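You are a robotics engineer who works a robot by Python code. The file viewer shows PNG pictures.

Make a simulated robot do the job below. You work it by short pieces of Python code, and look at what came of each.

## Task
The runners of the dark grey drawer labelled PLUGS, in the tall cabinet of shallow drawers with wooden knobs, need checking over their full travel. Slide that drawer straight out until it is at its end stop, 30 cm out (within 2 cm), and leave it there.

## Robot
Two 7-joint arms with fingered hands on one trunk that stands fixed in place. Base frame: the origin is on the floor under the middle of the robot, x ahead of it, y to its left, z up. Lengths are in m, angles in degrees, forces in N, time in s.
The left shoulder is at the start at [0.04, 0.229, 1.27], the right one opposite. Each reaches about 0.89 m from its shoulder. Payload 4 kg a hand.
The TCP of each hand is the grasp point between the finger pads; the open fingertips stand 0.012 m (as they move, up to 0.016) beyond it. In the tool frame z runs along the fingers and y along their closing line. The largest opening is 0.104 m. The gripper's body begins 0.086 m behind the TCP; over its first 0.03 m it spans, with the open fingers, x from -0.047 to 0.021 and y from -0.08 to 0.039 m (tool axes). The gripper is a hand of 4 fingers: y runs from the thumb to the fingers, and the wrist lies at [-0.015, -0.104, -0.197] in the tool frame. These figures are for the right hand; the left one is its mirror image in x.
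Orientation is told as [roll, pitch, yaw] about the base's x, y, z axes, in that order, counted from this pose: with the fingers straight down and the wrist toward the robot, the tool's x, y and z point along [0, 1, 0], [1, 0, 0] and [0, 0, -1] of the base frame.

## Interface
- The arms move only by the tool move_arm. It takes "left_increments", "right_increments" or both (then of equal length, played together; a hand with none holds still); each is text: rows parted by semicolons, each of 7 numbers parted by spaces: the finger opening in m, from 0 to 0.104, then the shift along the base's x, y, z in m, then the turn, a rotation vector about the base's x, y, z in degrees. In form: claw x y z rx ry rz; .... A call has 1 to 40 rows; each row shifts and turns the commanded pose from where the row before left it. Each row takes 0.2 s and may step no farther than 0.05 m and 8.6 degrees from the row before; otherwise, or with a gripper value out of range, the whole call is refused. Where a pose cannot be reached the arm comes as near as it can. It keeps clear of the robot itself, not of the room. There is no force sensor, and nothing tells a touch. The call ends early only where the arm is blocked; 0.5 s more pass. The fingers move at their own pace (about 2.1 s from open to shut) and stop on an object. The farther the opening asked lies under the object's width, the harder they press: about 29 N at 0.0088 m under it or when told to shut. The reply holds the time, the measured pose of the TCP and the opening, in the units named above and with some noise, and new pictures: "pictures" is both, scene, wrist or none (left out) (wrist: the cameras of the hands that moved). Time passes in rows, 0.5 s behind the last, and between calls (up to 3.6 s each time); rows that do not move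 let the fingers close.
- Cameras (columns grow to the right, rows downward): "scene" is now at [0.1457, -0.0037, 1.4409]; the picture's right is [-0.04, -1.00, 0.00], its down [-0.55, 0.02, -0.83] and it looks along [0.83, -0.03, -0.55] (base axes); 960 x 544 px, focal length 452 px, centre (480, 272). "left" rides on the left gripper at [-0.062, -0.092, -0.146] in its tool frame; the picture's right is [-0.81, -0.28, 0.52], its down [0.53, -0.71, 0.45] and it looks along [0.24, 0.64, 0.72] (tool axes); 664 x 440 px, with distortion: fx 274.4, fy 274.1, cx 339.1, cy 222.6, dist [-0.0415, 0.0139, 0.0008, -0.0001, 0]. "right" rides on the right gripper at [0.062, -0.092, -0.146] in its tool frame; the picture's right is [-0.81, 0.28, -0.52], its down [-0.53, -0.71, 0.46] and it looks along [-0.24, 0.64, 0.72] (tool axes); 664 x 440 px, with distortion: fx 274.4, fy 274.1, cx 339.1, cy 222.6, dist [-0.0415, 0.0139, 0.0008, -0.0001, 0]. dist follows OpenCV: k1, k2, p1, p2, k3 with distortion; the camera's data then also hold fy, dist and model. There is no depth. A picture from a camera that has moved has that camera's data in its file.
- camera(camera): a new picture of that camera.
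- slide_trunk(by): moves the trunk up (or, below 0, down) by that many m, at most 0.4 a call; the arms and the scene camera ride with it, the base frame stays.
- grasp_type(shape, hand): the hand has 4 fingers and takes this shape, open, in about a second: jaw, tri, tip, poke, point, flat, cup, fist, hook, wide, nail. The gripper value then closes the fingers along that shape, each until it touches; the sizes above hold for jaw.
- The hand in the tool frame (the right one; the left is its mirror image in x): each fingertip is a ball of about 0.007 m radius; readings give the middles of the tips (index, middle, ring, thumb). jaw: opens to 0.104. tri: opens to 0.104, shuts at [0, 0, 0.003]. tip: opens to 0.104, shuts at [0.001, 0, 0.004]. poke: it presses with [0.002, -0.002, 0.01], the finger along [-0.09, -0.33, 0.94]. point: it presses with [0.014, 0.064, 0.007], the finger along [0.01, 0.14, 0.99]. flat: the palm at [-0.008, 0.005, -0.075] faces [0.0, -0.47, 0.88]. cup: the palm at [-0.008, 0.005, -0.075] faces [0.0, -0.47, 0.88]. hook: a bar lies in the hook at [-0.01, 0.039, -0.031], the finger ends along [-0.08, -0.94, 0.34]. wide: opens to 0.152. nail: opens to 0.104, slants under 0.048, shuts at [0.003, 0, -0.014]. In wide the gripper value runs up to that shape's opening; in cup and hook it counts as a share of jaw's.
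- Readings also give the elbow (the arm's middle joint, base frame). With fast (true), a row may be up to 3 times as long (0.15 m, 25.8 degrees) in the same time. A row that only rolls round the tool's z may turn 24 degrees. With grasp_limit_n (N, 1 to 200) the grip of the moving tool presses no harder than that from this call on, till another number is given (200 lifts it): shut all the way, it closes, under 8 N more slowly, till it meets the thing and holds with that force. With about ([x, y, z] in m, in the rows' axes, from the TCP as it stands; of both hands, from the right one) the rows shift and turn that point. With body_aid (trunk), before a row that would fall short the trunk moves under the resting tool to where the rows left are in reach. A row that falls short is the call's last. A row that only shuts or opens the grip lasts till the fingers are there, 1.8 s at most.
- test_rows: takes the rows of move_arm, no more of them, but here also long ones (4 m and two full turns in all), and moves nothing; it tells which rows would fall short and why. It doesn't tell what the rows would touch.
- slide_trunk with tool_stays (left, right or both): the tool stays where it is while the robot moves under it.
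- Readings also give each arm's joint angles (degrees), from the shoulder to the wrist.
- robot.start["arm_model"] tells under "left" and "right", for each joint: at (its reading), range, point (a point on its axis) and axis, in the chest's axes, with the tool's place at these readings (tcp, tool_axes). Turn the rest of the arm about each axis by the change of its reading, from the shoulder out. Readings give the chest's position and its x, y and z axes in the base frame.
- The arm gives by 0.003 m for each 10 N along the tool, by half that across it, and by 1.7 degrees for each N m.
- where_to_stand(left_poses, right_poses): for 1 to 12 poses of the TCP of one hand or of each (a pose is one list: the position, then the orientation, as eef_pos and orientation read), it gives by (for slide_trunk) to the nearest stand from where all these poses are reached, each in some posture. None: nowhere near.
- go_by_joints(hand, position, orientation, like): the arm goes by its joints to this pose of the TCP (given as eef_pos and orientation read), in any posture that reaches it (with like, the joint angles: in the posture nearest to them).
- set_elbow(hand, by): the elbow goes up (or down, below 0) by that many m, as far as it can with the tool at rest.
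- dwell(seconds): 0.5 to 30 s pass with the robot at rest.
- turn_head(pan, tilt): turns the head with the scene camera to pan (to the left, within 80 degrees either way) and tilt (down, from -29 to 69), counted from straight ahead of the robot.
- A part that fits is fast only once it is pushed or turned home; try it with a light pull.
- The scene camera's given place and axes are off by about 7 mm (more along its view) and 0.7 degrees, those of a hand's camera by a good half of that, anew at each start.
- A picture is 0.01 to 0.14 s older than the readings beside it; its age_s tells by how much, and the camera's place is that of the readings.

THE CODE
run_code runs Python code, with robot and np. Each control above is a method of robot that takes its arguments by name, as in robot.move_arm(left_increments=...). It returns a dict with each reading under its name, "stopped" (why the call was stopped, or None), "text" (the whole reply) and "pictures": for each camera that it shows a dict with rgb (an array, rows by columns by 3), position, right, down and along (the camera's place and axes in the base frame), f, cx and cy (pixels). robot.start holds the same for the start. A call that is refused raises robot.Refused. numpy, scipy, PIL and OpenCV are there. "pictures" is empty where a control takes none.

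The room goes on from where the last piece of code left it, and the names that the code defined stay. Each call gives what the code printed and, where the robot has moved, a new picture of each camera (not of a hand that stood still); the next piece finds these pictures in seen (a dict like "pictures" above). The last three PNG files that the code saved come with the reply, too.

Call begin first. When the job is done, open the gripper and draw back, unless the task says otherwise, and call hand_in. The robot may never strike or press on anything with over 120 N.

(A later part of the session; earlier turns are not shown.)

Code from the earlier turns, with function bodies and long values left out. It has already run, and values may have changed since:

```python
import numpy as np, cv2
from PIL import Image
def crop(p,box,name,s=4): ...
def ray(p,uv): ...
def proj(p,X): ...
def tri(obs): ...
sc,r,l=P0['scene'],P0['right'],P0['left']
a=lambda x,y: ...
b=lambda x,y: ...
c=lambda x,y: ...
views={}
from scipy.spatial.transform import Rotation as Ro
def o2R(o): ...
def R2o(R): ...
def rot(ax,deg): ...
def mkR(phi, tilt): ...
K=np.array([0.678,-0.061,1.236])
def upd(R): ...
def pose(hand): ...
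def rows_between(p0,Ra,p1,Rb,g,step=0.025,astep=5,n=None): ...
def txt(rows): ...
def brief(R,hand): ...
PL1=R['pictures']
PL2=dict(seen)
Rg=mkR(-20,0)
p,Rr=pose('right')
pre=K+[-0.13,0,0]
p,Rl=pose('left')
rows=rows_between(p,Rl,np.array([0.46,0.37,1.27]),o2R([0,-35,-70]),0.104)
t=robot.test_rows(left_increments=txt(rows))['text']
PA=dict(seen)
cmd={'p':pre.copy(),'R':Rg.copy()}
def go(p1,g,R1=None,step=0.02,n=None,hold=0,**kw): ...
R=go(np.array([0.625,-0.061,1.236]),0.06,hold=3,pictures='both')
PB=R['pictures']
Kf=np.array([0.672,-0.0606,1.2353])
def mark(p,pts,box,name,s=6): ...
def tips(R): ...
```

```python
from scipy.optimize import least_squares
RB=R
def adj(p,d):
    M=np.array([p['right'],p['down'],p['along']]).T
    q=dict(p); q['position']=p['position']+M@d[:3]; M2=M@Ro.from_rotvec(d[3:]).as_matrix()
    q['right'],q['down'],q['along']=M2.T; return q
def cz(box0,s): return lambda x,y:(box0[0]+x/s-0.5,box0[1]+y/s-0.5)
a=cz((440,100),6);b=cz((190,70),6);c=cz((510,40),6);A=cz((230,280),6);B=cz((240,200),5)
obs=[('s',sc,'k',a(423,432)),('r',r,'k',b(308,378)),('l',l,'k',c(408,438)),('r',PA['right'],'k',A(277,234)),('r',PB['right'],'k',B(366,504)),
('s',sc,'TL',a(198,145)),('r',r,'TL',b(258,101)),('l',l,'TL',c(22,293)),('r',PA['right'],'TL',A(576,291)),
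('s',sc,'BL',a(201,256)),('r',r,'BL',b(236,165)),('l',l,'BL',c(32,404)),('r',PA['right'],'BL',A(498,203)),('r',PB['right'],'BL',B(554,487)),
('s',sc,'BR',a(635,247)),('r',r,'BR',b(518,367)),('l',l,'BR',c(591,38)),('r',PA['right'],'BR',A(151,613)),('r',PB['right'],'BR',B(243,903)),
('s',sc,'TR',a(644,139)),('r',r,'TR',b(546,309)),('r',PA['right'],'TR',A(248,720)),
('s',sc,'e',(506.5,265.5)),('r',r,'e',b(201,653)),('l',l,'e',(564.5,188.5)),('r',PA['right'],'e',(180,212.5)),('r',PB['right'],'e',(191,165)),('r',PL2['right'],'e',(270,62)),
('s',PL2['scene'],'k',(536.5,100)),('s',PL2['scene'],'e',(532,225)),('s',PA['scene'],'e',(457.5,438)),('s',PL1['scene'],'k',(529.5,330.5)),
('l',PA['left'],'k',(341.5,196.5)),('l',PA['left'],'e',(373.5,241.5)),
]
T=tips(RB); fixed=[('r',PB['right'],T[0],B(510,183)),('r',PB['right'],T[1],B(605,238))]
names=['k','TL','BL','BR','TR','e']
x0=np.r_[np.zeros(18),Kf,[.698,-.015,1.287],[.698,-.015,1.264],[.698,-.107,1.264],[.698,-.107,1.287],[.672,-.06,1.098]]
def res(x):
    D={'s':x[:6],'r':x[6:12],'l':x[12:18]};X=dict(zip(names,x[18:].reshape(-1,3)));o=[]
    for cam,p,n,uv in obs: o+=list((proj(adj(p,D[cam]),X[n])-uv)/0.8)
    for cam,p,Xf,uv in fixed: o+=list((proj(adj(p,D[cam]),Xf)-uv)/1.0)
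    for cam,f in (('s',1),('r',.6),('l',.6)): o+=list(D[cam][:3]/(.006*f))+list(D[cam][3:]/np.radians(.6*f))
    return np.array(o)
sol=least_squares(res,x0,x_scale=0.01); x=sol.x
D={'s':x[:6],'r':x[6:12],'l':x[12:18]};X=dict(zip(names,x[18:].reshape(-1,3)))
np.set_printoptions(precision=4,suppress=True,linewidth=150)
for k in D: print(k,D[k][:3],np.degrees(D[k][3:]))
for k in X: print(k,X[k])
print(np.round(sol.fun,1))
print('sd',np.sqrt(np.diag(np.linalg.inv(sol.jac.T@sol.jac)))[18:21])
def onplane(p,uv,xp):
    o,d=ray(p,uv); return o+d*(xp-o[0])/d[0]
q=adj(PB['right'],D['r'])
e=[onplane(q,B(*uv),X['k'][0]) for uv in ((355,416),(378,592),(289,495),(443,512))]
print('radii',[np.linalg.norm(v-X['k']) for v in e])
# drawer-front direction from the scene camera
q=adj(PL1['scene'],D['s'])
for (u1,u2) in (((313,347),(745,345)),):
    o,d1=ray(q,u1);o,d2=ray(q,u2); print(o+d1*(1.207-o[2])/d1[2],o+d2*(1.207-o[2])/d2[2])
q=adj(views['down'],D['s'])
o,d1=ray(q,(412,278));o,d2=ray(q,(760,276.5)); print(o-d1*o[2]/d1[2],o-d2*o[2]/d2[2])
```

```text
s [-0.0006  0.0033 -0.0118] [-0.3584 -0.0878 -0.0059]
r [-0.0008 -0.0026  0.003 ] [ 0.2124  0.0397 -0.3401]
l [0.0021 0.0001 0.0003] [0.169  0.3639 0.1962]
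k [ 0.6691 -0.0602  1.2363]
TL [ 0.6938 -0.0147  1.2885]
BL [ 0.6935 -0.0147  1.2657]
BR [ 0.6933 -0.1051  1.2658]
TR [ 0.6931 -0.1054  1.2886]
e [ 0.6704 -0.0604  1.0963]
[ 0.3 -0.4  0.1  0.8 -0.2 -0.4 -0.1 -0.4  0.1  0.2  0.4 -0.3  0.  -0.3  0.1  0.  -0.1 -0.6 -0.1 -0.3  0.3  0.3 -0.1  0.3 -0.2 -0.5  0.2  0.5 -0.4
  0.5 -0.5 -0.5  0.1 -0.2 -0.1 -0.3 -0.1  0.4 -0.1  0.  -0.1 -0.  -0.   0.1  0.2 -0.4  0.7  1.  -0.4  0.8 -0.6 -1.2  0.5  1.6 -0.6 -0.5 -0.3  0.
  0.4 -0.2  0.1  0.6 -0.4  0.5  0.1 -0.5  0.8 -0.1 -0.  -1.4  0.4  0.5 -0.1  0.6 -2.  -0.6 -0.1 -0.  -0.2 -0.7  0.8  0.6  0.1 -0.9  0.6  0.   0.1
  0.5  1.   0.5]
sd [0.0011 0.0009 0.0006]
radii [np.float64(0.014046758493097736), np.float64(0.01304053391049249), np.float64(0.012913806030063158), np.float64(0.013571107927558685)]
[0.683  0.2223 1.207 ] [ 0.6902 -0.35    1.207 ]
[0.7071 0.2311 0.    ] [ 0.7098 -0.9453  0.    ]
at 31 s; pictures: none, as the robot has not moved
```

```python
ps=[np.array(robot.dwell(seconds=0.5)['right_eef_pos']) for _ in range(3)]
print(ps); off=np.mean(ps,0)-cmd['p']; print(off)
G=np.array([0.678,-0.0602,1.2363])
R=go(G-off+[-0.02,0,0],0.06,step=0.012)
R=go(G-off,0.06,step=0.005,hold=1,pictures='both')
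PC=R['pictures']
q=adj(PC['right'],D['r']); mark(q,[X['k']]+tips(R),(270,190,420,380),'b.png',5)
Lp=robot.camera(camera='left')['pictures']['left']; mark(adj(Lp,D['l']),[X['k']]+tips(R),(300,140,420,240),'c.png',7)
```

```text
[array([ 0.6236, -0.0616,  1.2341]), array([ 0.6235, -0.0614,  1.2341]), array([ 0.6235, -0.0614,  1.2341])]
[-0.0015 -0.0005 -0.0019]
t 33.3 stopped None right [0.6587, -0.0598, 1.2354] [-90.0, 19.7, 90.3] w 0.0597 q [119.6, 33.7, -79.6, 90.0, 75.2, -46.2, -68.5] elb [0.3018, -0.3946, 1.1455] chest [0.0132, 0.0008, 0.991]
t 34.6 stopped None right [0.6789, -0.0592, 1.237] [-90.0, 19.7, 90.2] w 0.0597 q [118.5, 31.8, -79.4, 85.4, 76.7, -45.1, -72.4] elb [0.3125, -0.3858, 1.144] chest [0.0131, 0.0009, 0.991]
at 35 s; pictures: scene, right, b.png, c.png
```

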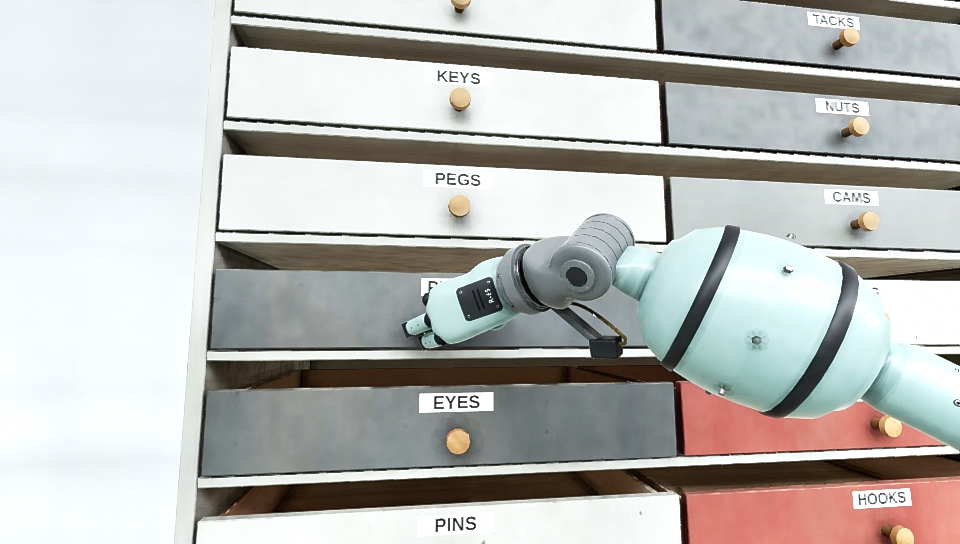

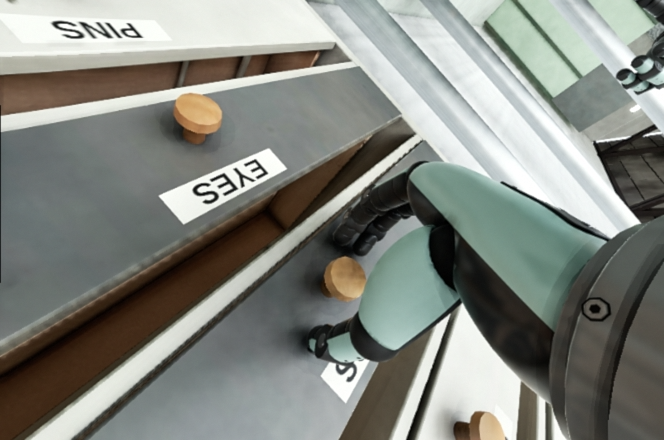

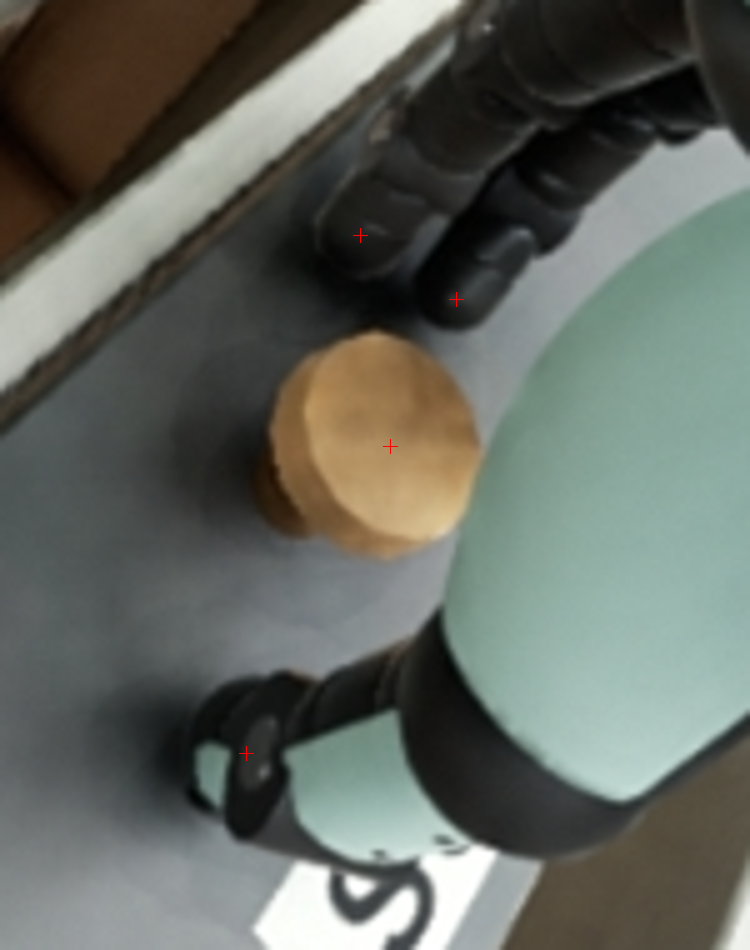

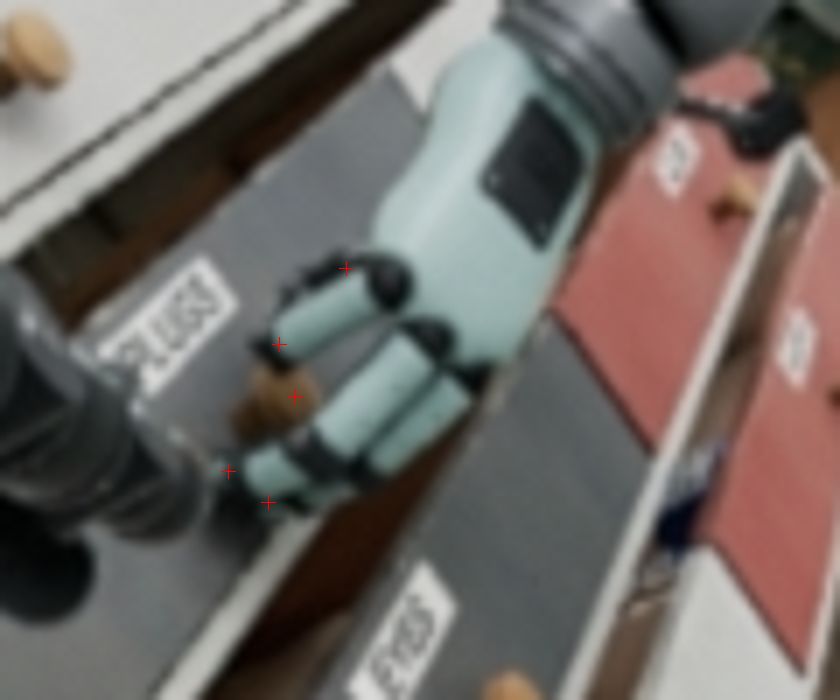

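```python
R=go(cmd['p']+[-0.001,-0.0005,-0.0003],0.06,n=1)
R=go(cmd['p'],0.0,n=1,hold=3,pictures='both',grasp_limit_n=30)
print(R['right_fingertips']); PD=R['pictures']; RD=R
q=adj(PD['right'],D['r']); mark(q,[X['k']]+tips(R),(270,190,420,380),'b.png',5)
```

```text
t 35.2 stopped None right [0.6778, -0.0605, 1.2372] [-90.0, 19.7, 90.2] w 0.0597 q [118.5, 32.0, -79.3, 85.7, 76.6, -45.2, -72.2] elb [0.3109, -0.3899, 1.1429] chest [0.013, 0.0008, 0.991]
t 38.1 stopped None right [0.6814, -0.064, 1.2368] [-90.1, 19.6, 90.1] w 0.0085 q [118.3, 32.0, -79.2, 85.2, 76.9, -44.9, -72.8] elb [0.3109, -0.3899, 1.1429] chest [0.0156, -0.0004, 0.991]
[[0.0121, 0.0083, 0.0028], [-0.0124, 0.0027, 0.0003], [-0.0251, -0.0058, -0.063], [0.0004, -0.0113, 0.0016]]
at 38 s; pictures: scene, right, b.png
```

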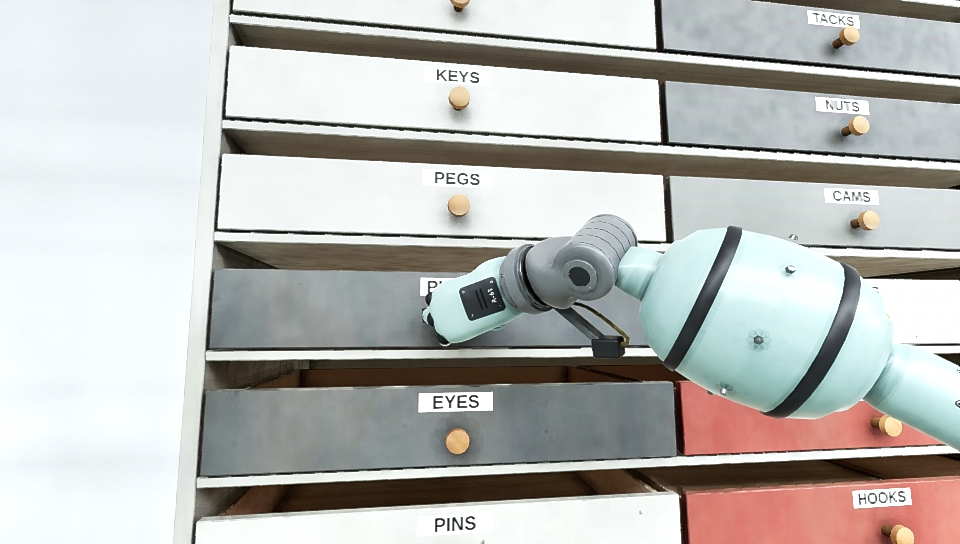

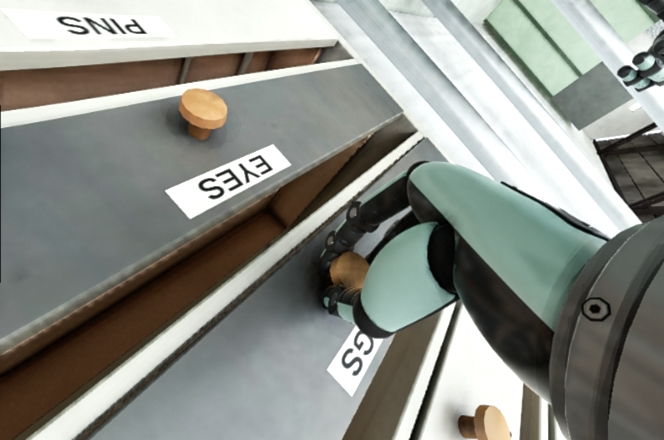

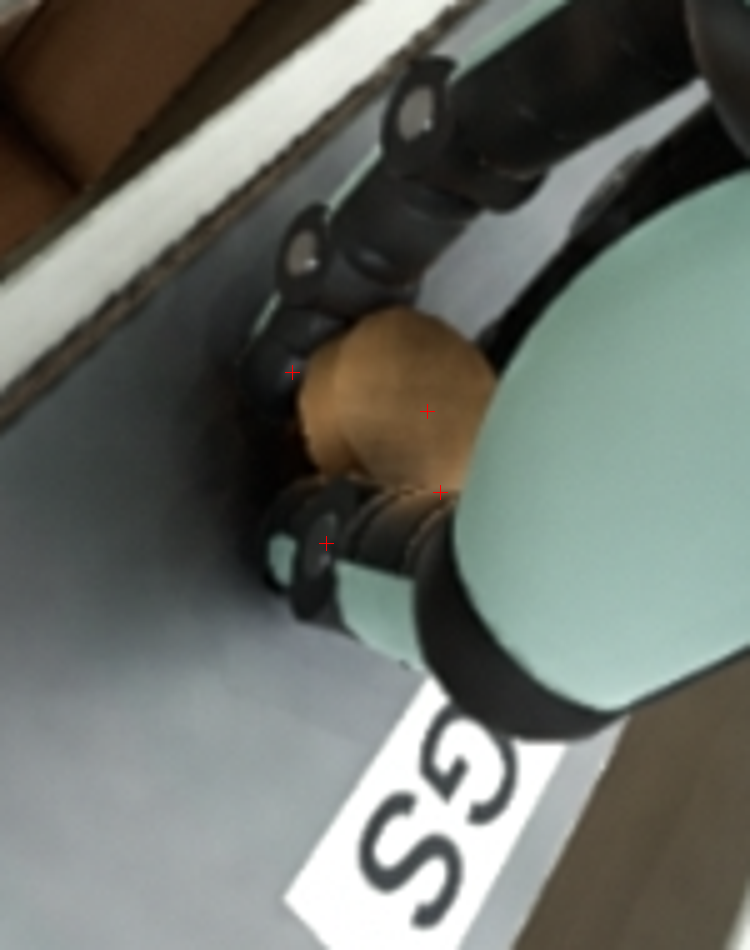

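```python
def pull(dx,step=0.004,dy=0,dz=0,pictures=None):
    kw={'pictures':pictures} if pictures else {}
    R=go(cmd['p']+[-dx,dy,dz],0.0,step=step,**kw)
    print('   lag',np.array(R['right_eef_pos'])-cmd['p'],R['right_fingertips'])
    return R
print(np.array(RD['right_eef_pos'])-cmd['p'])
R=pull(0.006,0.002,dy=-0.002)
R=pull(0.006,0.002)
if R['right_eef_pos'][0]-cmd['p'][0]<0.012:
    R=pull(0.008,0.002,pictures='both')
Lp=robot.camera(camera='left')['pictures']['left']; mark(adj(Lp,D['l']),[X['k']],(300,140,420,240),'c.png',7)
```

```text
[ 0.0029 -0.0038 -0.0011]
t 39.4 stopped None right [0.6761, -0.063, 1.237] [-90.6, 20.2, 89.6] w 0.01 q [118.8, 32.4, -79.4, 86.5, 75.7, -45.6, -71.7] elb [0.3049, -0.3892, 1.1423] chest [0.0153, 0.0001, 0.9908]
   lag [ 0.0036 -0.0008 -0.0009] [[0.0038, 0.0124, 0.0029], [-0.0098, 0.0039, 0.0002], [-0.0246, -0.0033, -0.0662], [0.0013, -0.0119, 0.0021]]
t 40.5 stopped None right [0.6707, -0.0636, 1.2368] [-90.6, 20.1, 89.6] w 0.0101 q [119.0, 33.0, -79.2, 88.1, 75.2, -46.0, -70.5] elb [0.3053, -0.3918, 1.1439] chest [0.0154, 0.0, 0.9909]
   lag [ 0.0042 -0.0014 -0.0011] [[0.0038, 0.0124, 0.0029], [-0.0098, 0.0039, 0.0002], [-0.0246, -0.0033, -0.0662], [-0.0001, -0.0116, 0.0024]]
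t 42.0 stopped None right [0.6612, -0.0612, 1.2386] [-90.2, 19.5, 90.0] w 0.0079 q [120.0, 33.8, -80.1, 89.7, 75.5, -45.7, -68.7] elb [0.2989, -0.3953, 1.1465] chest [0.0149, 0.0002, 0.991]
   lag [0.0027 0.001  0.0007] [[0.0071, 0.0115, 0.0029], [-0.0094, 0.0037, 0.0009], [-0.0246, -0.0033, -0.0662], [-0.0047, -0.0105, 0.0003]]
at 42 s; pictures: scene, right, c.png
```

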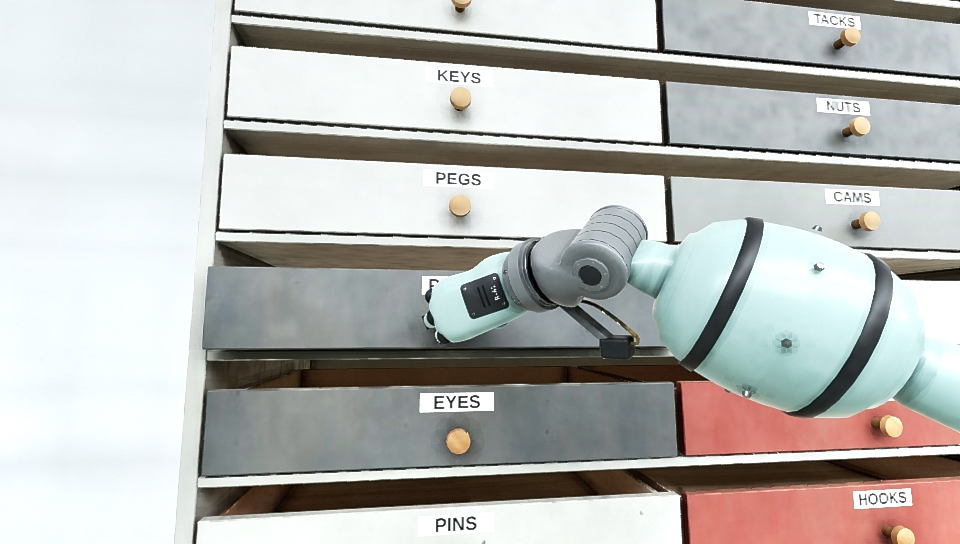

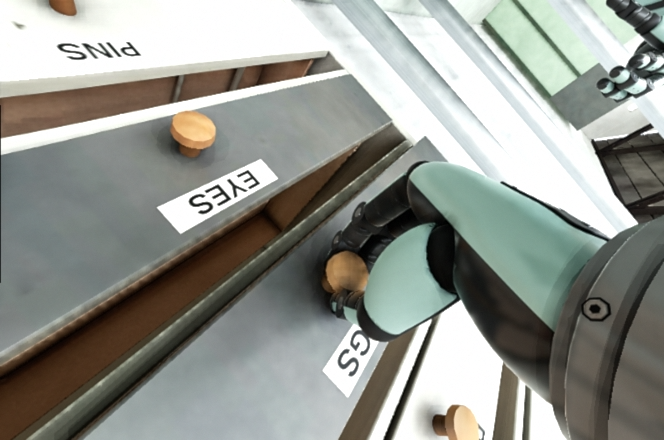

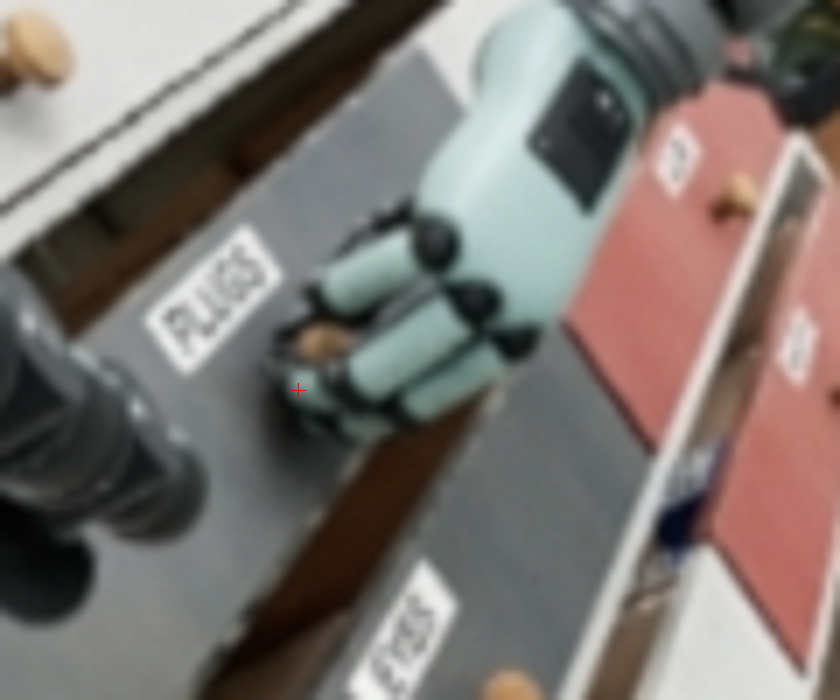

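```python
for i in range(4):
    R=pull(0.03,0.005)
    lag=np.array(R['right_eef_pos'])-cmd['p']
    if R['stopped'] or lag[0]>0.009 or np.abs(lag[1:]).max()>0.006 or R['right_grip_width']<0.002: print('halt');break
Lp=robot.camera(camera='left')['pictures']['left']; Image.fromarray(Lp['rgb']).save('c.png')
```

```text
t 44.0 stopped None right [0.6305, -0.0602, 1.2398] [-90.5, 19.1, 90.2] w 0.0074 q [121.1, 36.3, -79.1, 95.9, 73.6, -47.7, -63.9] elb [0.2911, -0.4092, 1.1505] chest [0.0145, 0.0014, 0.9896]
   lag [0.002  0.002  0.0019] [[0.0102, 0.011, 0.0026], [-0.0094, 0.0037, 0.0009], [-0.0246, -0.0033, -0.0662], [-0.0031, -0.0103, 0.0012]]
t 45.7 stopped None right [0.5995, -0.0581, 1.2435] [-91.1, 18.9, 90.2] w 0.0067 q [122.2, 38.3, -77.9, 101.7, 72.0, -50.0, -59.2] elb [0.2805, -0.4183, 1.1509] chest [0.0132, 0.0006, 0.9901]
   lag [0.001  0.0041 0.0056] [[0.0154, 0.0097, 0.0031], [-0.0096, 0.0015, 0.0007], [-0.0246, -0.0033, -0.0662], [-0.001, -0.0118, 0.0023]]
t 47.5 stopped None right [0.5707, -0.0624, 1.2375] [-90.3, 20.3, 90.1] w 0.0072 q [124.6, 40.3, -78.3, 106.9, 72.5, -52.8, -56.1] elb [0.2676, -0.4289, 1.1538] chest [0.0137, -0.0016, 0.9906]
   lag [ 0.0022 -0.0002 -0.0004] [[0.0095, 0.0099, 0.0022], [-0.0104, 0.0043, 0.0021], [-0.0246, -0.0033, -0.0662], [-0.0035, -0.0114, 0.001]]
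t 49.3 stopped None right [0.5395, -0.0624, 1.2386] [-90.2, 20.3, 89.9] w 0.0071 q [126.1, 41.8, -76.9, 111.7, 72.6, -55.7, -52.6] elb [0.2588, -0.435, 1.1585] chest [0.0137, -0.0014, 0.9906]
   lag [ 0.001  -0.0002  0.0007] [[0.0095, 0.0099, 0.0022], [-0.009, 0.0041, 0.0018], [-0.0246, -0.0033, -0.0662], [-0.0014, -0.0115, 0.001]]
at 49 s; pictures: scene, right, c.png
```

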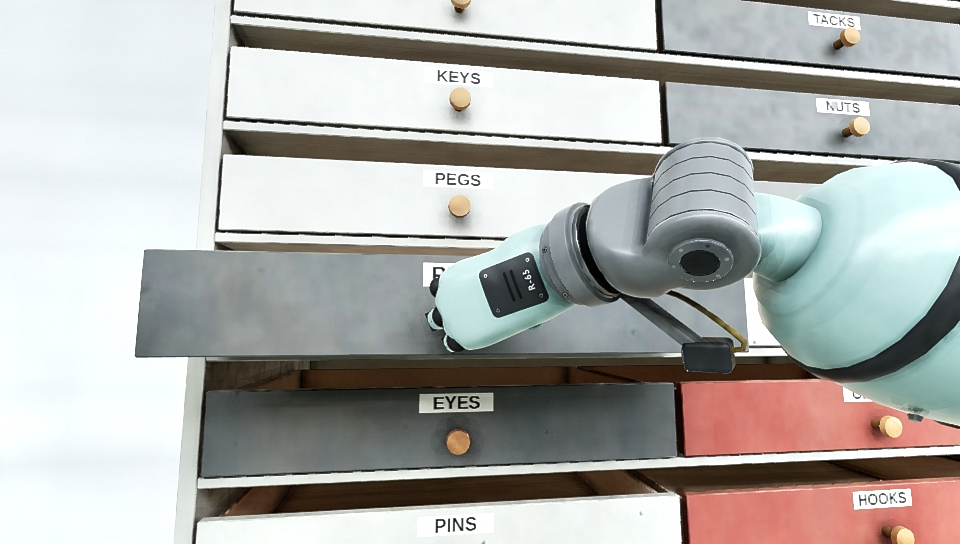

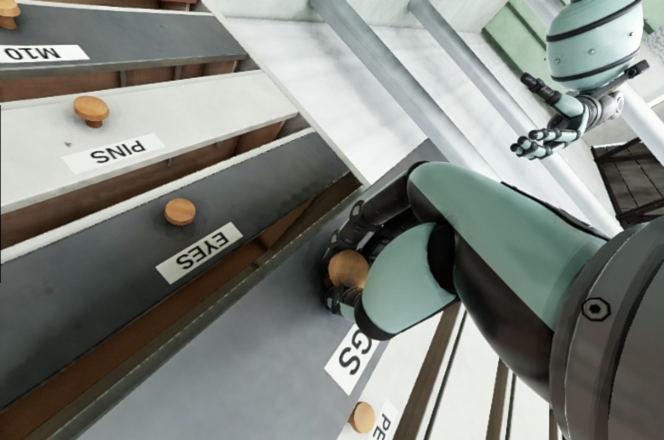

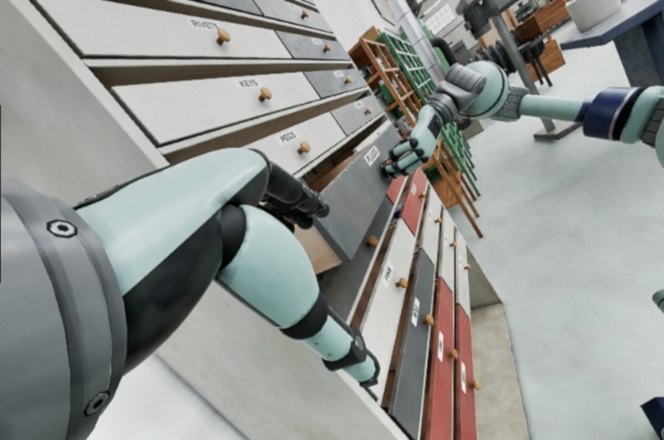

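```python
print(robot.test_rows(right_increments=txt([[0,-0.02,0,0,0,0,0]]*10))['text'])
for d in (0.035,0.035,0.035,0.03):
    R=pull(d,0.005)
    lag=np.array(R['right_eef_pos'])-cmd['p']
    if R['stopped'] or lag[0]>0.009 or np.abs(lag[1:]).max()>0.007 or R['right_grip_width']<0.002: print('halt');break
Lp=robot.camera(camera='left')['pictures']['left']; Image.fromarray(Lp['rgb']).save('c.png')
```

```text
every row is in reach
right fingertips at the last pose, as now bent (base frame): [[0.34, -0.056, 1.224], [0.339, -0.055, 1.244], [0.271, -0.057, 1.261], [0.338, -0.072, 1.241]]
t 51.2 stopped None right [0.5067, -0.0626, 1.2381] [-90.2, 20.3, 89.9] w 0.0071 q [127.9, 43.1, -75.1, 116.8, 73.3, -58.9, -48.7] elb [0.2459, -0.4454, 1.1629] chest [0.0137, -0.0015, 0.9906]
   lag [ 0.0032 -0.0004  0.0002] [[0.0095, 0.0099, 0.0022], [-0.009, 0.0041, 0.0018], [-0.0246, -0.0033, -0.0662], [-0.0014, -0.0115, 0.001]]
t 53.1 stopped None right [0.4711, -0.063, 1.2391] [-90.1, 20.2, 90.1] w 0.0071 q [130.9, 44.3, -74.2, 121.4, 74.8, -61.4, -44.7] elb [0.2366, -0.4495, 1.1764] chest [0.0137, -0.0017, 0.9909]
   lag [ 0.0026 -0.0008  0.0012] [[0.0095, 0.0099, 0.0022], [-0.009, 0.0041, 0.0018], [-0.0246, -0.0033, -0.0662], [-0.0014, -0.0115, 0.001]]
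t 54.9 stopped None right [0.435, -0.0636, 1.2386] [-90.1, 20.2, 90.2] w 0.0071 q [133.3, 45.1, -71.8, 125.6, 77.0, -64.6, -41.1] elb [0.225, -0.4516, 1.1786] chest [0.0137, -0.0014, 0.9909]
   lag [ 0.0015 -0.0014  0.0007] [[0.0095, 0.0099, 0.0022], [-0.009, 0.0041, 0.0018], [-0.0246, -0.0033, -0.0662], [-0.0014, -0.0115, 0.001]]
t 56.8 stopped None right [0.4062, -0.0588, 1.2361] [-90.6, 20.3, 89.7] w 0.0055 q [136.6, 45.3, -71.2, 129.0, 78.5, -66.5, -37.1] elb [0.2128, -0.4544, 1.1903] chest [0.0148, 0.0017, 0.9895]
   lag [ 0.0027  0.0034 -0.0018] [[0.0071, 0.0076, 0.0024], [-0.0097, 0.0003, 0.0011], [-0.0246, -0.0033, -0.0662], [0.0185, 0.0133, -0.009]]
at 57 s; pictures: scene, right, c.png
```

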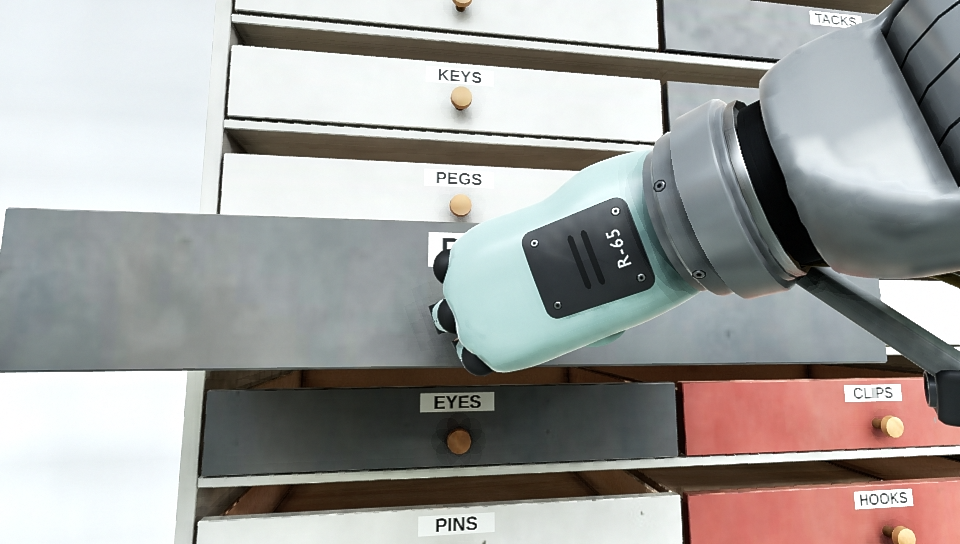

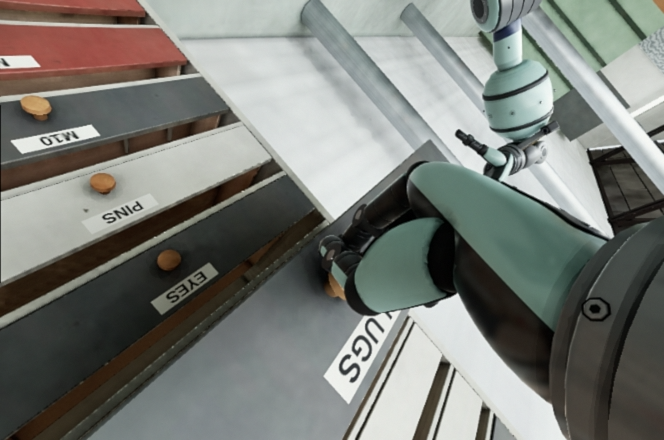

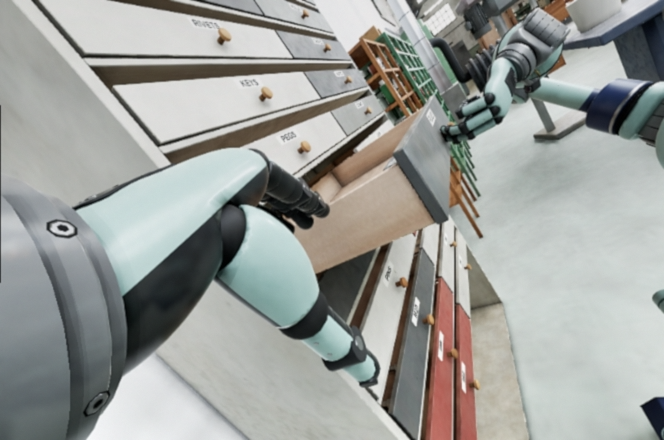

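```python
R=go(cmd['p']+[0.001,0.0015,0],0.06,n=1,hold=0)
R=go(cmd['p'],0.06,n=1,hold=4,pictures='both'); print(R['right_fingertips'])
PE=R['pictures']; q=adj(PE['right'],D['r'])
mark(q,[X['k']+[-0.274,0,0],X['TR']+[-0.274,0,0],X['BR']+[-0.274,0,0]]+tips(R),(270,200,420,410),'b.png',5)
```

```text
t 57.6 stopped None right [0.4032, -0.0611, 1.2364] [-90.2, 19.7, 90.0] w 0.0659 q [136.7, 45.3, -70.9, 128.9, 79.0, -66.5, -36.7] elb [0.2128, -0.4544, 1.1903] chest [0.0134, -0.0013, 0.9905]
t 58.8 stopped None right [0.4015, -0.0601, 1.2368] [-90.2, 19.8, 90.1] w 0.0603 q [136.7, 45.3, -70.8, 128.8, 79.2, -66.6, -36.8] elb [0.2128, -0.4544, 1.1903] chest [0.0133, -0.0011, 0.9905]
[[0.0091, 0.0373, 0.0041], [-0.009, 0.0375, 0.004], [-0.0252, -0.0069, -0.0549], [-0.0003, -0.0379, 0.0027]]
at 59 s; pictures: scene, right, b.png
```

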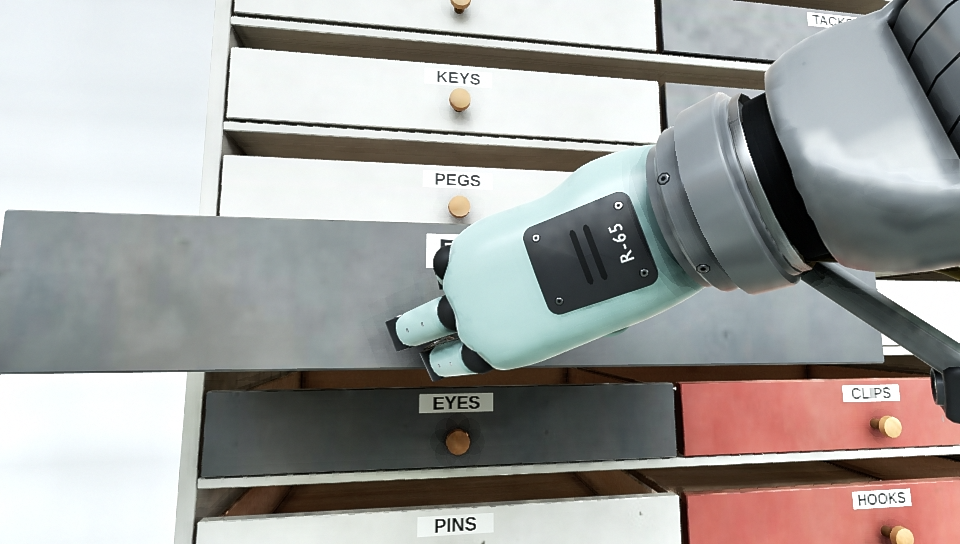

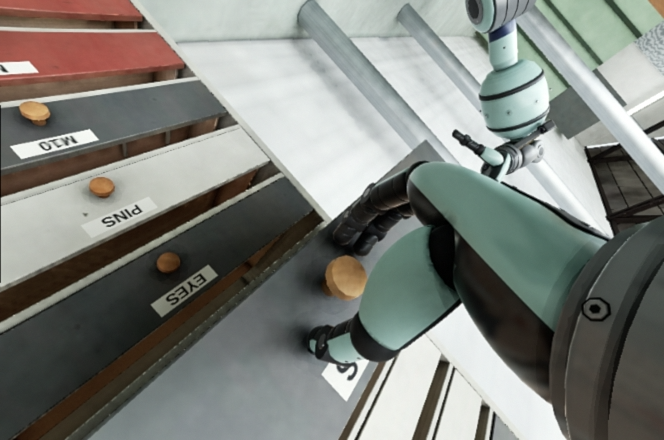

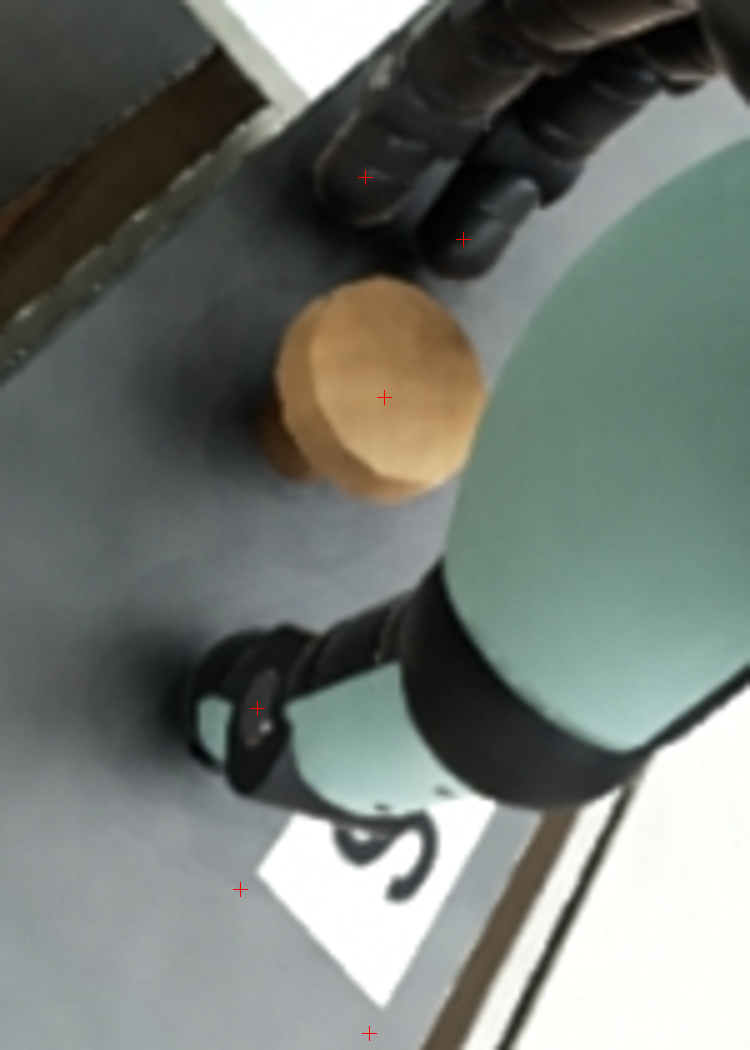

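```python
R=go(cmd['p']+[-0.001,0,0],0.06,n=1)
gw=0.010
R=go(cmd['p'],gw,n=1,hold=3,grasp_limit_n=25); print(R['right_fingertips'],np.array(R['right_eef_pos'])-cmd['p'])
for i in range(9):
    R=go(cmd['p']+[-0.004,0,0],gw,step=0.002)
    lag=np.array(R['right_eef_pos'])-cmd['p']; print('   cmd',cmd['p'][0].round(4),'lag',lag,R['right_fingertips'])
    if R['stopped'] or lag[0]>0.0065 or abs(R['right_fingertips'][3][0])>0.012: print('halt');break
```

```text
t 59.2 stopped None right [0.4014, -0.0601, 1.2368] [-90.2, 19.8, 90.1] w 0.0603 q [136.7, 45.3, -70.8, 128.9, 79.2, -66.6, -36.7] elb [0.2128, -0.4544, 1.1903] chest [0.0133, -0.0011, 0.9905]
t 61.5 stopped None right [0.4044, -0.061, 1.2379] [-90.2, 19.6, 90.0] w 0.0131 q [136.6, 45.4, -70.8, 128.7, 79.0, -66.5, -36.9] elb [0.2117, -0.4561, 1.1886] chest [0.0148, -0.0008, 0.9901]
[[0.0085, 0.0123, 0.0033], [-0.0091, 0.0081, 0.0005], [-0.025, -0.0059, -0.0641], [0.0002, -0.0128, 0.0019]] [ 0.0009 -0.0003  0.    ]
t 62.6 stopped None right [0.4013, -0.0623, 1.2356] [-90.1, 19.7, 89.9] w 0.0113 q [136.8, 45.4, -70.6, 129.1, 79.2, -66.8, -36.5] elb [0.2142, -0.4566, 1.1906] chest [0.0153, -0.0007, 0.9901]
   cmd 0.3995 lag [ 0.0018 -0.0016 -0.0023] [[0.0083, 0.0122, 0.004], [-0.0089, 0.009, 0.0029], [-0.0245, -0.0043, -0.0663], [-0.0005, -0.0137, 0.003]]
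t 63.7 stopped None right [0.3998, -0.061, 1.2357] [-89.9, 19.8, 89.9] w 0.0118 q [137.1, 45.4, -70.4, 129.4, 79.7, -67.2, -36.2] elb [0.2104, -0.4523, 1.1906] chest [0.0147, -0.0008, 0.9907]
   cmd 0.3955 lag [ 0.0043 -0.0003 -0.0022] [[0.0083, 0.0122, 0.004], [-0.0091, 0.0099, 0.0035], [-0.0245, -0.0043, -0.0663], [-0.0013, -0.0145, 0.0028]]
t 64.8 stopped None right [0.3954, -0.0614, 1.2363] [-89.8, 19.7, 90.0] w 0.0131 q [137.4, 45.4, -70.1, 129.8, 80.0, -67.5, -35.6] elb [0.2101, -0.4538, 1.1916] chest [0.0146, -0.0008, 0.9907]
   cmd 0.3915 lag [ 0.0039 -0.0007 -0.0016] [[0.0077, 0.011, 0.0028], [-0.0094, 0.0093, 0.0029], [-0.0245, -0.0043, -0.0663], [0.0004, -0.0148, 0.0017]]
t 65.9 stopped None right [0.3909, -0.0614, 1.2348] [-89.8, 19.7, 90.0] w 0.0116 q [137.7, 45.4, -69.8, 130.2, 80.3, -67.8, -35.2] elb [0.2105, -0.4538, 1.1927] chest [0.0146, -0.0008, 0.9907]
   cmd 0.3875 lag [ 0.0034 -0.0007 -0.0031] [[0.008, 0.0117, 0.0042], [-0.0094, 0.0093, 0.0029], [-0.0245, -0.0043, -0.0663], [-0.0015, -0.016, 0.0035]]
t 66.9 stopped None right [0.3872, -0.0615, 1.2349] [-89.8, 19.9, 90.1] w 0.0117 q [138.1, 45.3, -69.5, 130.4, 80.7, -68.2, -34.9] elb [0.2068, -0.4561, 1.1924] chest [0.0146, -0.0008, 0.9907]
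   cmd 0.3835 lag [ 0.0037 -0.0008 -0.003 ] [[0.0081, 0.012, 0.0048], [-0.0098, 0.0096, 0.0028], [-0.0254, -0.0041, -0.0651], [-0.0015, -0.016, 0.0035]]
t 67.8 stopped None right [0.3823, -0.0608, 1.2351] [-89.8, 19.9, 90.0] w 0.0117 q [138.4, 45.3, -69.2, 130.8, 81.1, -68.6, -34.5] elb [0.2045, -0.4525, 1.1957] chest [0.0146, -0.0008, 0.9907]
   cmd 0.3795 lag [ 0.0028 -0.0001 -0.0028] [[0.0081, 0.012, 0.0048], [-0.0098, 0.0096, 0.0028], [-0.0254, -0.0041, -0.0651], [-0.0015, -0.016, 0.0035]]
t 68.6 stopped None right [0.3774, -0.0615, 1.2347] [-89.8, 19.9, 90.1] w 0.0117 q [138.7, 45.3, -68.9, 131.0, 81.4, -68.9, -34.2] elb [0.2045, -0.4526, 1.1946] chest [0.0146, -0.0009, 0.9907]
   cmd 0.3755 lag [ 0.0019 -0.0008 -0.0032] [[0.0081, 0.012, 0.0048], [-0.0098, 0.0096, 0.0028], [-0.0254, -0.0041, -0.0651], [-0.0015, -0.016, 0.0035]]
t 69.6 stopped None right [0.3788, -0.0615, 1.2345] [-89.8, 19.7, 89.9] w 0.0109 q [138.9, 45.3, -68.8, 131.2, 81.7, -69.2, -33.9] elb [0.2038, -0.4531, 1.1954] chest [0.0157, -0.0006, 0.9908]
   cmd 0.3715 lag [ 0.0073 -0.0008 -0.0034] [[0.0081, 0.012, 0.0048], [-0.0098, 0.0096, 0.0028], [-0.0254, -0.0041, -0.0651], [0.0004, -0.0157, 0.0031]]
halt
at 70 s; pictures: scene, right
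```

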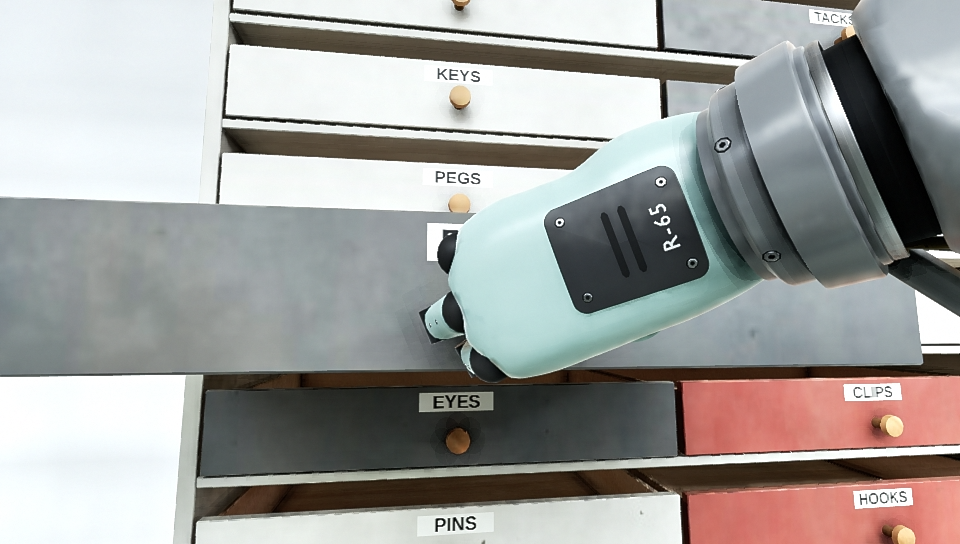

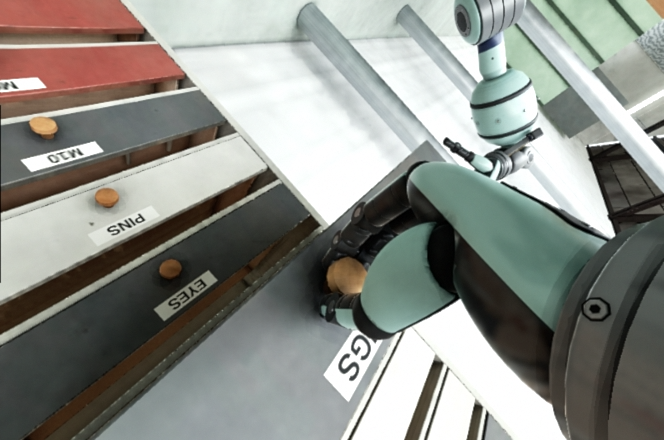

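```python
R=go(cmd['p']+[-0.002,0,0],gw,n=1); print(np.array(R['right_eef_pos'])-cmd['p'],R['right_fingertips'])
xs=R['right_eef_pos'][0]
if xs>0.375:
    R=go(np.array([0.3765,cmd['p'][1],cmd['p'][2]-0.001]),gw,step=0.003)
    R=go(cmd['p'],0.035,n=1,hold=1)
    R=go(cmd['p'],0.07,n=1,hold=2,pictures='both'); print(R['right_fingertips'])
    PF=R['pictures']; q=adj(PF['right'],D['r'])
    mark(q,[X['k']+[-0.30,0,0],X['TR']+[-0.30,0,0],X['BR']+[-0.30,0,0]]+tips(R),(270,200,420,410),'b.png',5)
    for rows in ([[0.07,-0.01,0,0,0,0,0]]*4+[[0.07,0,-0.02,-0.0,0,0,0]]*10, [[0.07,-0.01,0,0,0,0,0]]*4+[[0.07,-0.002,-0.02,-0.012,0,0,0]]*12):
        print(robot.test_rows(right_increments=txt(rows))['text'])
```

```text
t 70.1 stopped None right [0.3764, -0.0616, 1.2339] [-89.7, 19.6, 89.7] w 0.0108 q [139.1, 45.2, -68.6, 131.3, 81.8, -69.4, -33.6] elb [0.2058, -0.4554, 1.1982] chest [0.0158, -0.0006, 0.9908]
[ 0.0069 -0.0009 -0.004 ] [[0.0088, 0.0131, 0.0047], [-0.0083, 0.012, 0.0042], [-0.0252, -0.0058, -0.0609], [0.0005, -0.0184, 0.0041]]
t 71.2 stopped None right [0.3781, -0.0608, 1.235] [-89.9, 19.7, 90.0] w 0.012 q [138.6, 45.3, -68.7, 131.3, 81.4, -69.0, -33.9] elb [0.2055, -0.4524, 1.1935] chest [0.014, 0.0003, 0.9898]
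t 72.7 stopped None right [0.3753, -0.0607, 1.2352] [-90.0, 19.8, 90.1] w 0.0357 q [138.7, 45.3, -68.6, 131.3, 81.5, -69.0, -33.9] elb [0.2055, -0.4524, 1.1935] chest [0.0129, -0.0003, 0.9898]
t 74.1 stopped None right [0.3754, -0.0607, 1.2351] [-90.0, 19.8, 90.1] w 0.0704 q [138.7, 45.3, -68.6, 131.3, 81.5, -69.0, -33.9] elb [0.2055, -0.4524, 1.1935] chest [0.0129, -0.0003, 0.9898]
[[0.0096, 0.0415, 0.0037], [-0.0094, 0.0419, 0.0045], [-0.025, -0.0058, -0.0557], [-0.0005, -0.0431, 0.0035]]
every row is in reach
right fingertips at the last pose, as now bent (base frame): [[0.339, -0.224, 1.213], [0.339, -0.218, 1.23], [0.279, -0.258, 1.261], [0.338, -0.301, 1.25]]
right hand would fall short: row 9, 10, 11, 12, 13, 14, 15, 16 (row 9: joint 4 at its end (1 is at the shoulder); short by 0.024 m and 0.0 degrees; the last pose is in reach with the trunk moved by -0.05 m; with body_aid the robot looks for a place from which the rows are in reach)
right fingertips at the last pose, as now bent (base frame): [[0.315, -0.264, 1.069], [0.315, -0.258, 1.086], [0.255, -0.298, 1.117], [0.314, -0.341, 1.106]]
at 74 s; pictures: scene, right, b.png
```

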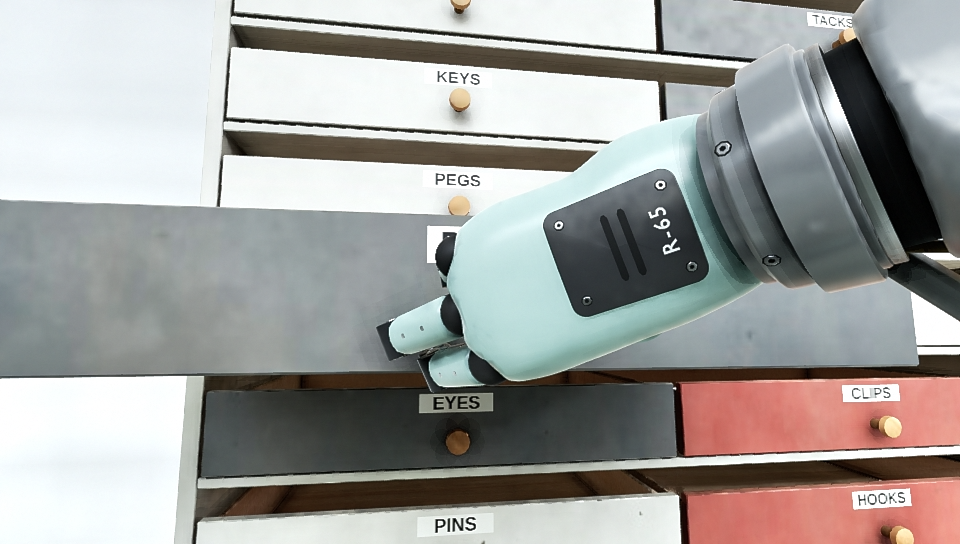

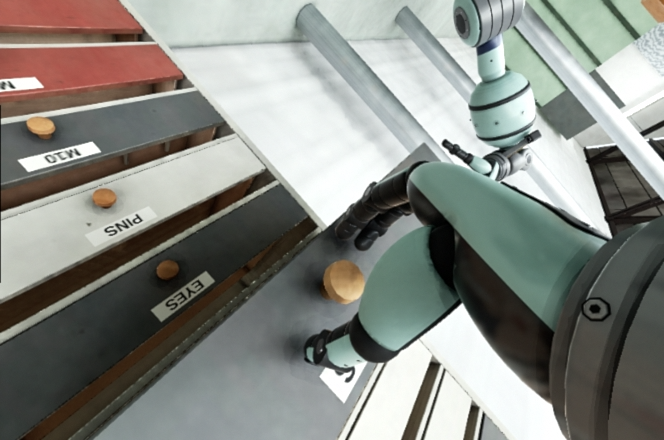

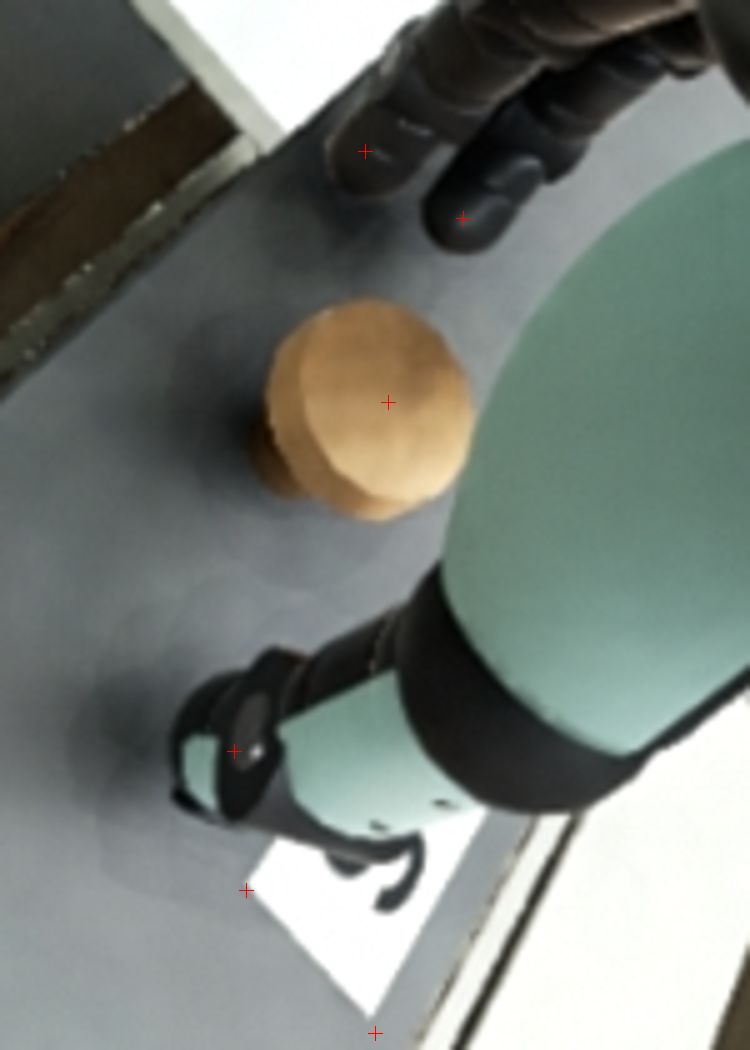

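```python
R=go(cmd['p']+[-0.045,0,0],0.07,step=0.008)
if R['right_eef_pos'][0]<0.338:
    tgt=cmd['p']+[-0.03,-0.28,0.06]
    rows=rows_between(cmd['p'],cmd['R'],tgt,cmd['R'],0.104,0.02)
    t=robot.test_rows(right_increments=txt(rows))['text']; print(t)
    if t.startswith('every'): R=go(tgt,0.104,step=0.02,pictures='both')
Lp=robot.camera(camera='left')['pictures']['left']; Image.fromarray(Lp['rgb']).save('c.png')
```

```text
t 75.8 stopped None right [0.3291, -0.0596, 1.2355] [-90.0, 19.8, 90.1] w 0.0704 q [143.8, 45.2, -65.8, 134.2, 86.8, -71.9, -29.7] elb [0.183, -0.4558, 1.2125] chest [0.0127, -0.0003, 0.9895]
every row is in reach
right fingertips at the last pose, as now bent (base frame): [[0.304, -0.304, 1.273], [0.304, -0.298, 1.29], [0.244, -0.339, 1.321], [0.303, -0.381, 1.31]]
t 79.2 stopped None right [0.2992, -0.3404, 1.296] [-90.1, 19.9, 90.2] w 0.0978 q [138.3, 81.7, -52.2, 113.5, 119.9, -82.3, -82.9] elb [0.0753, -0.5664, 1.0588] chest [0.0129, -0.0003, 0.9901]
at 79 s; pictures: scene, right, c.png
```

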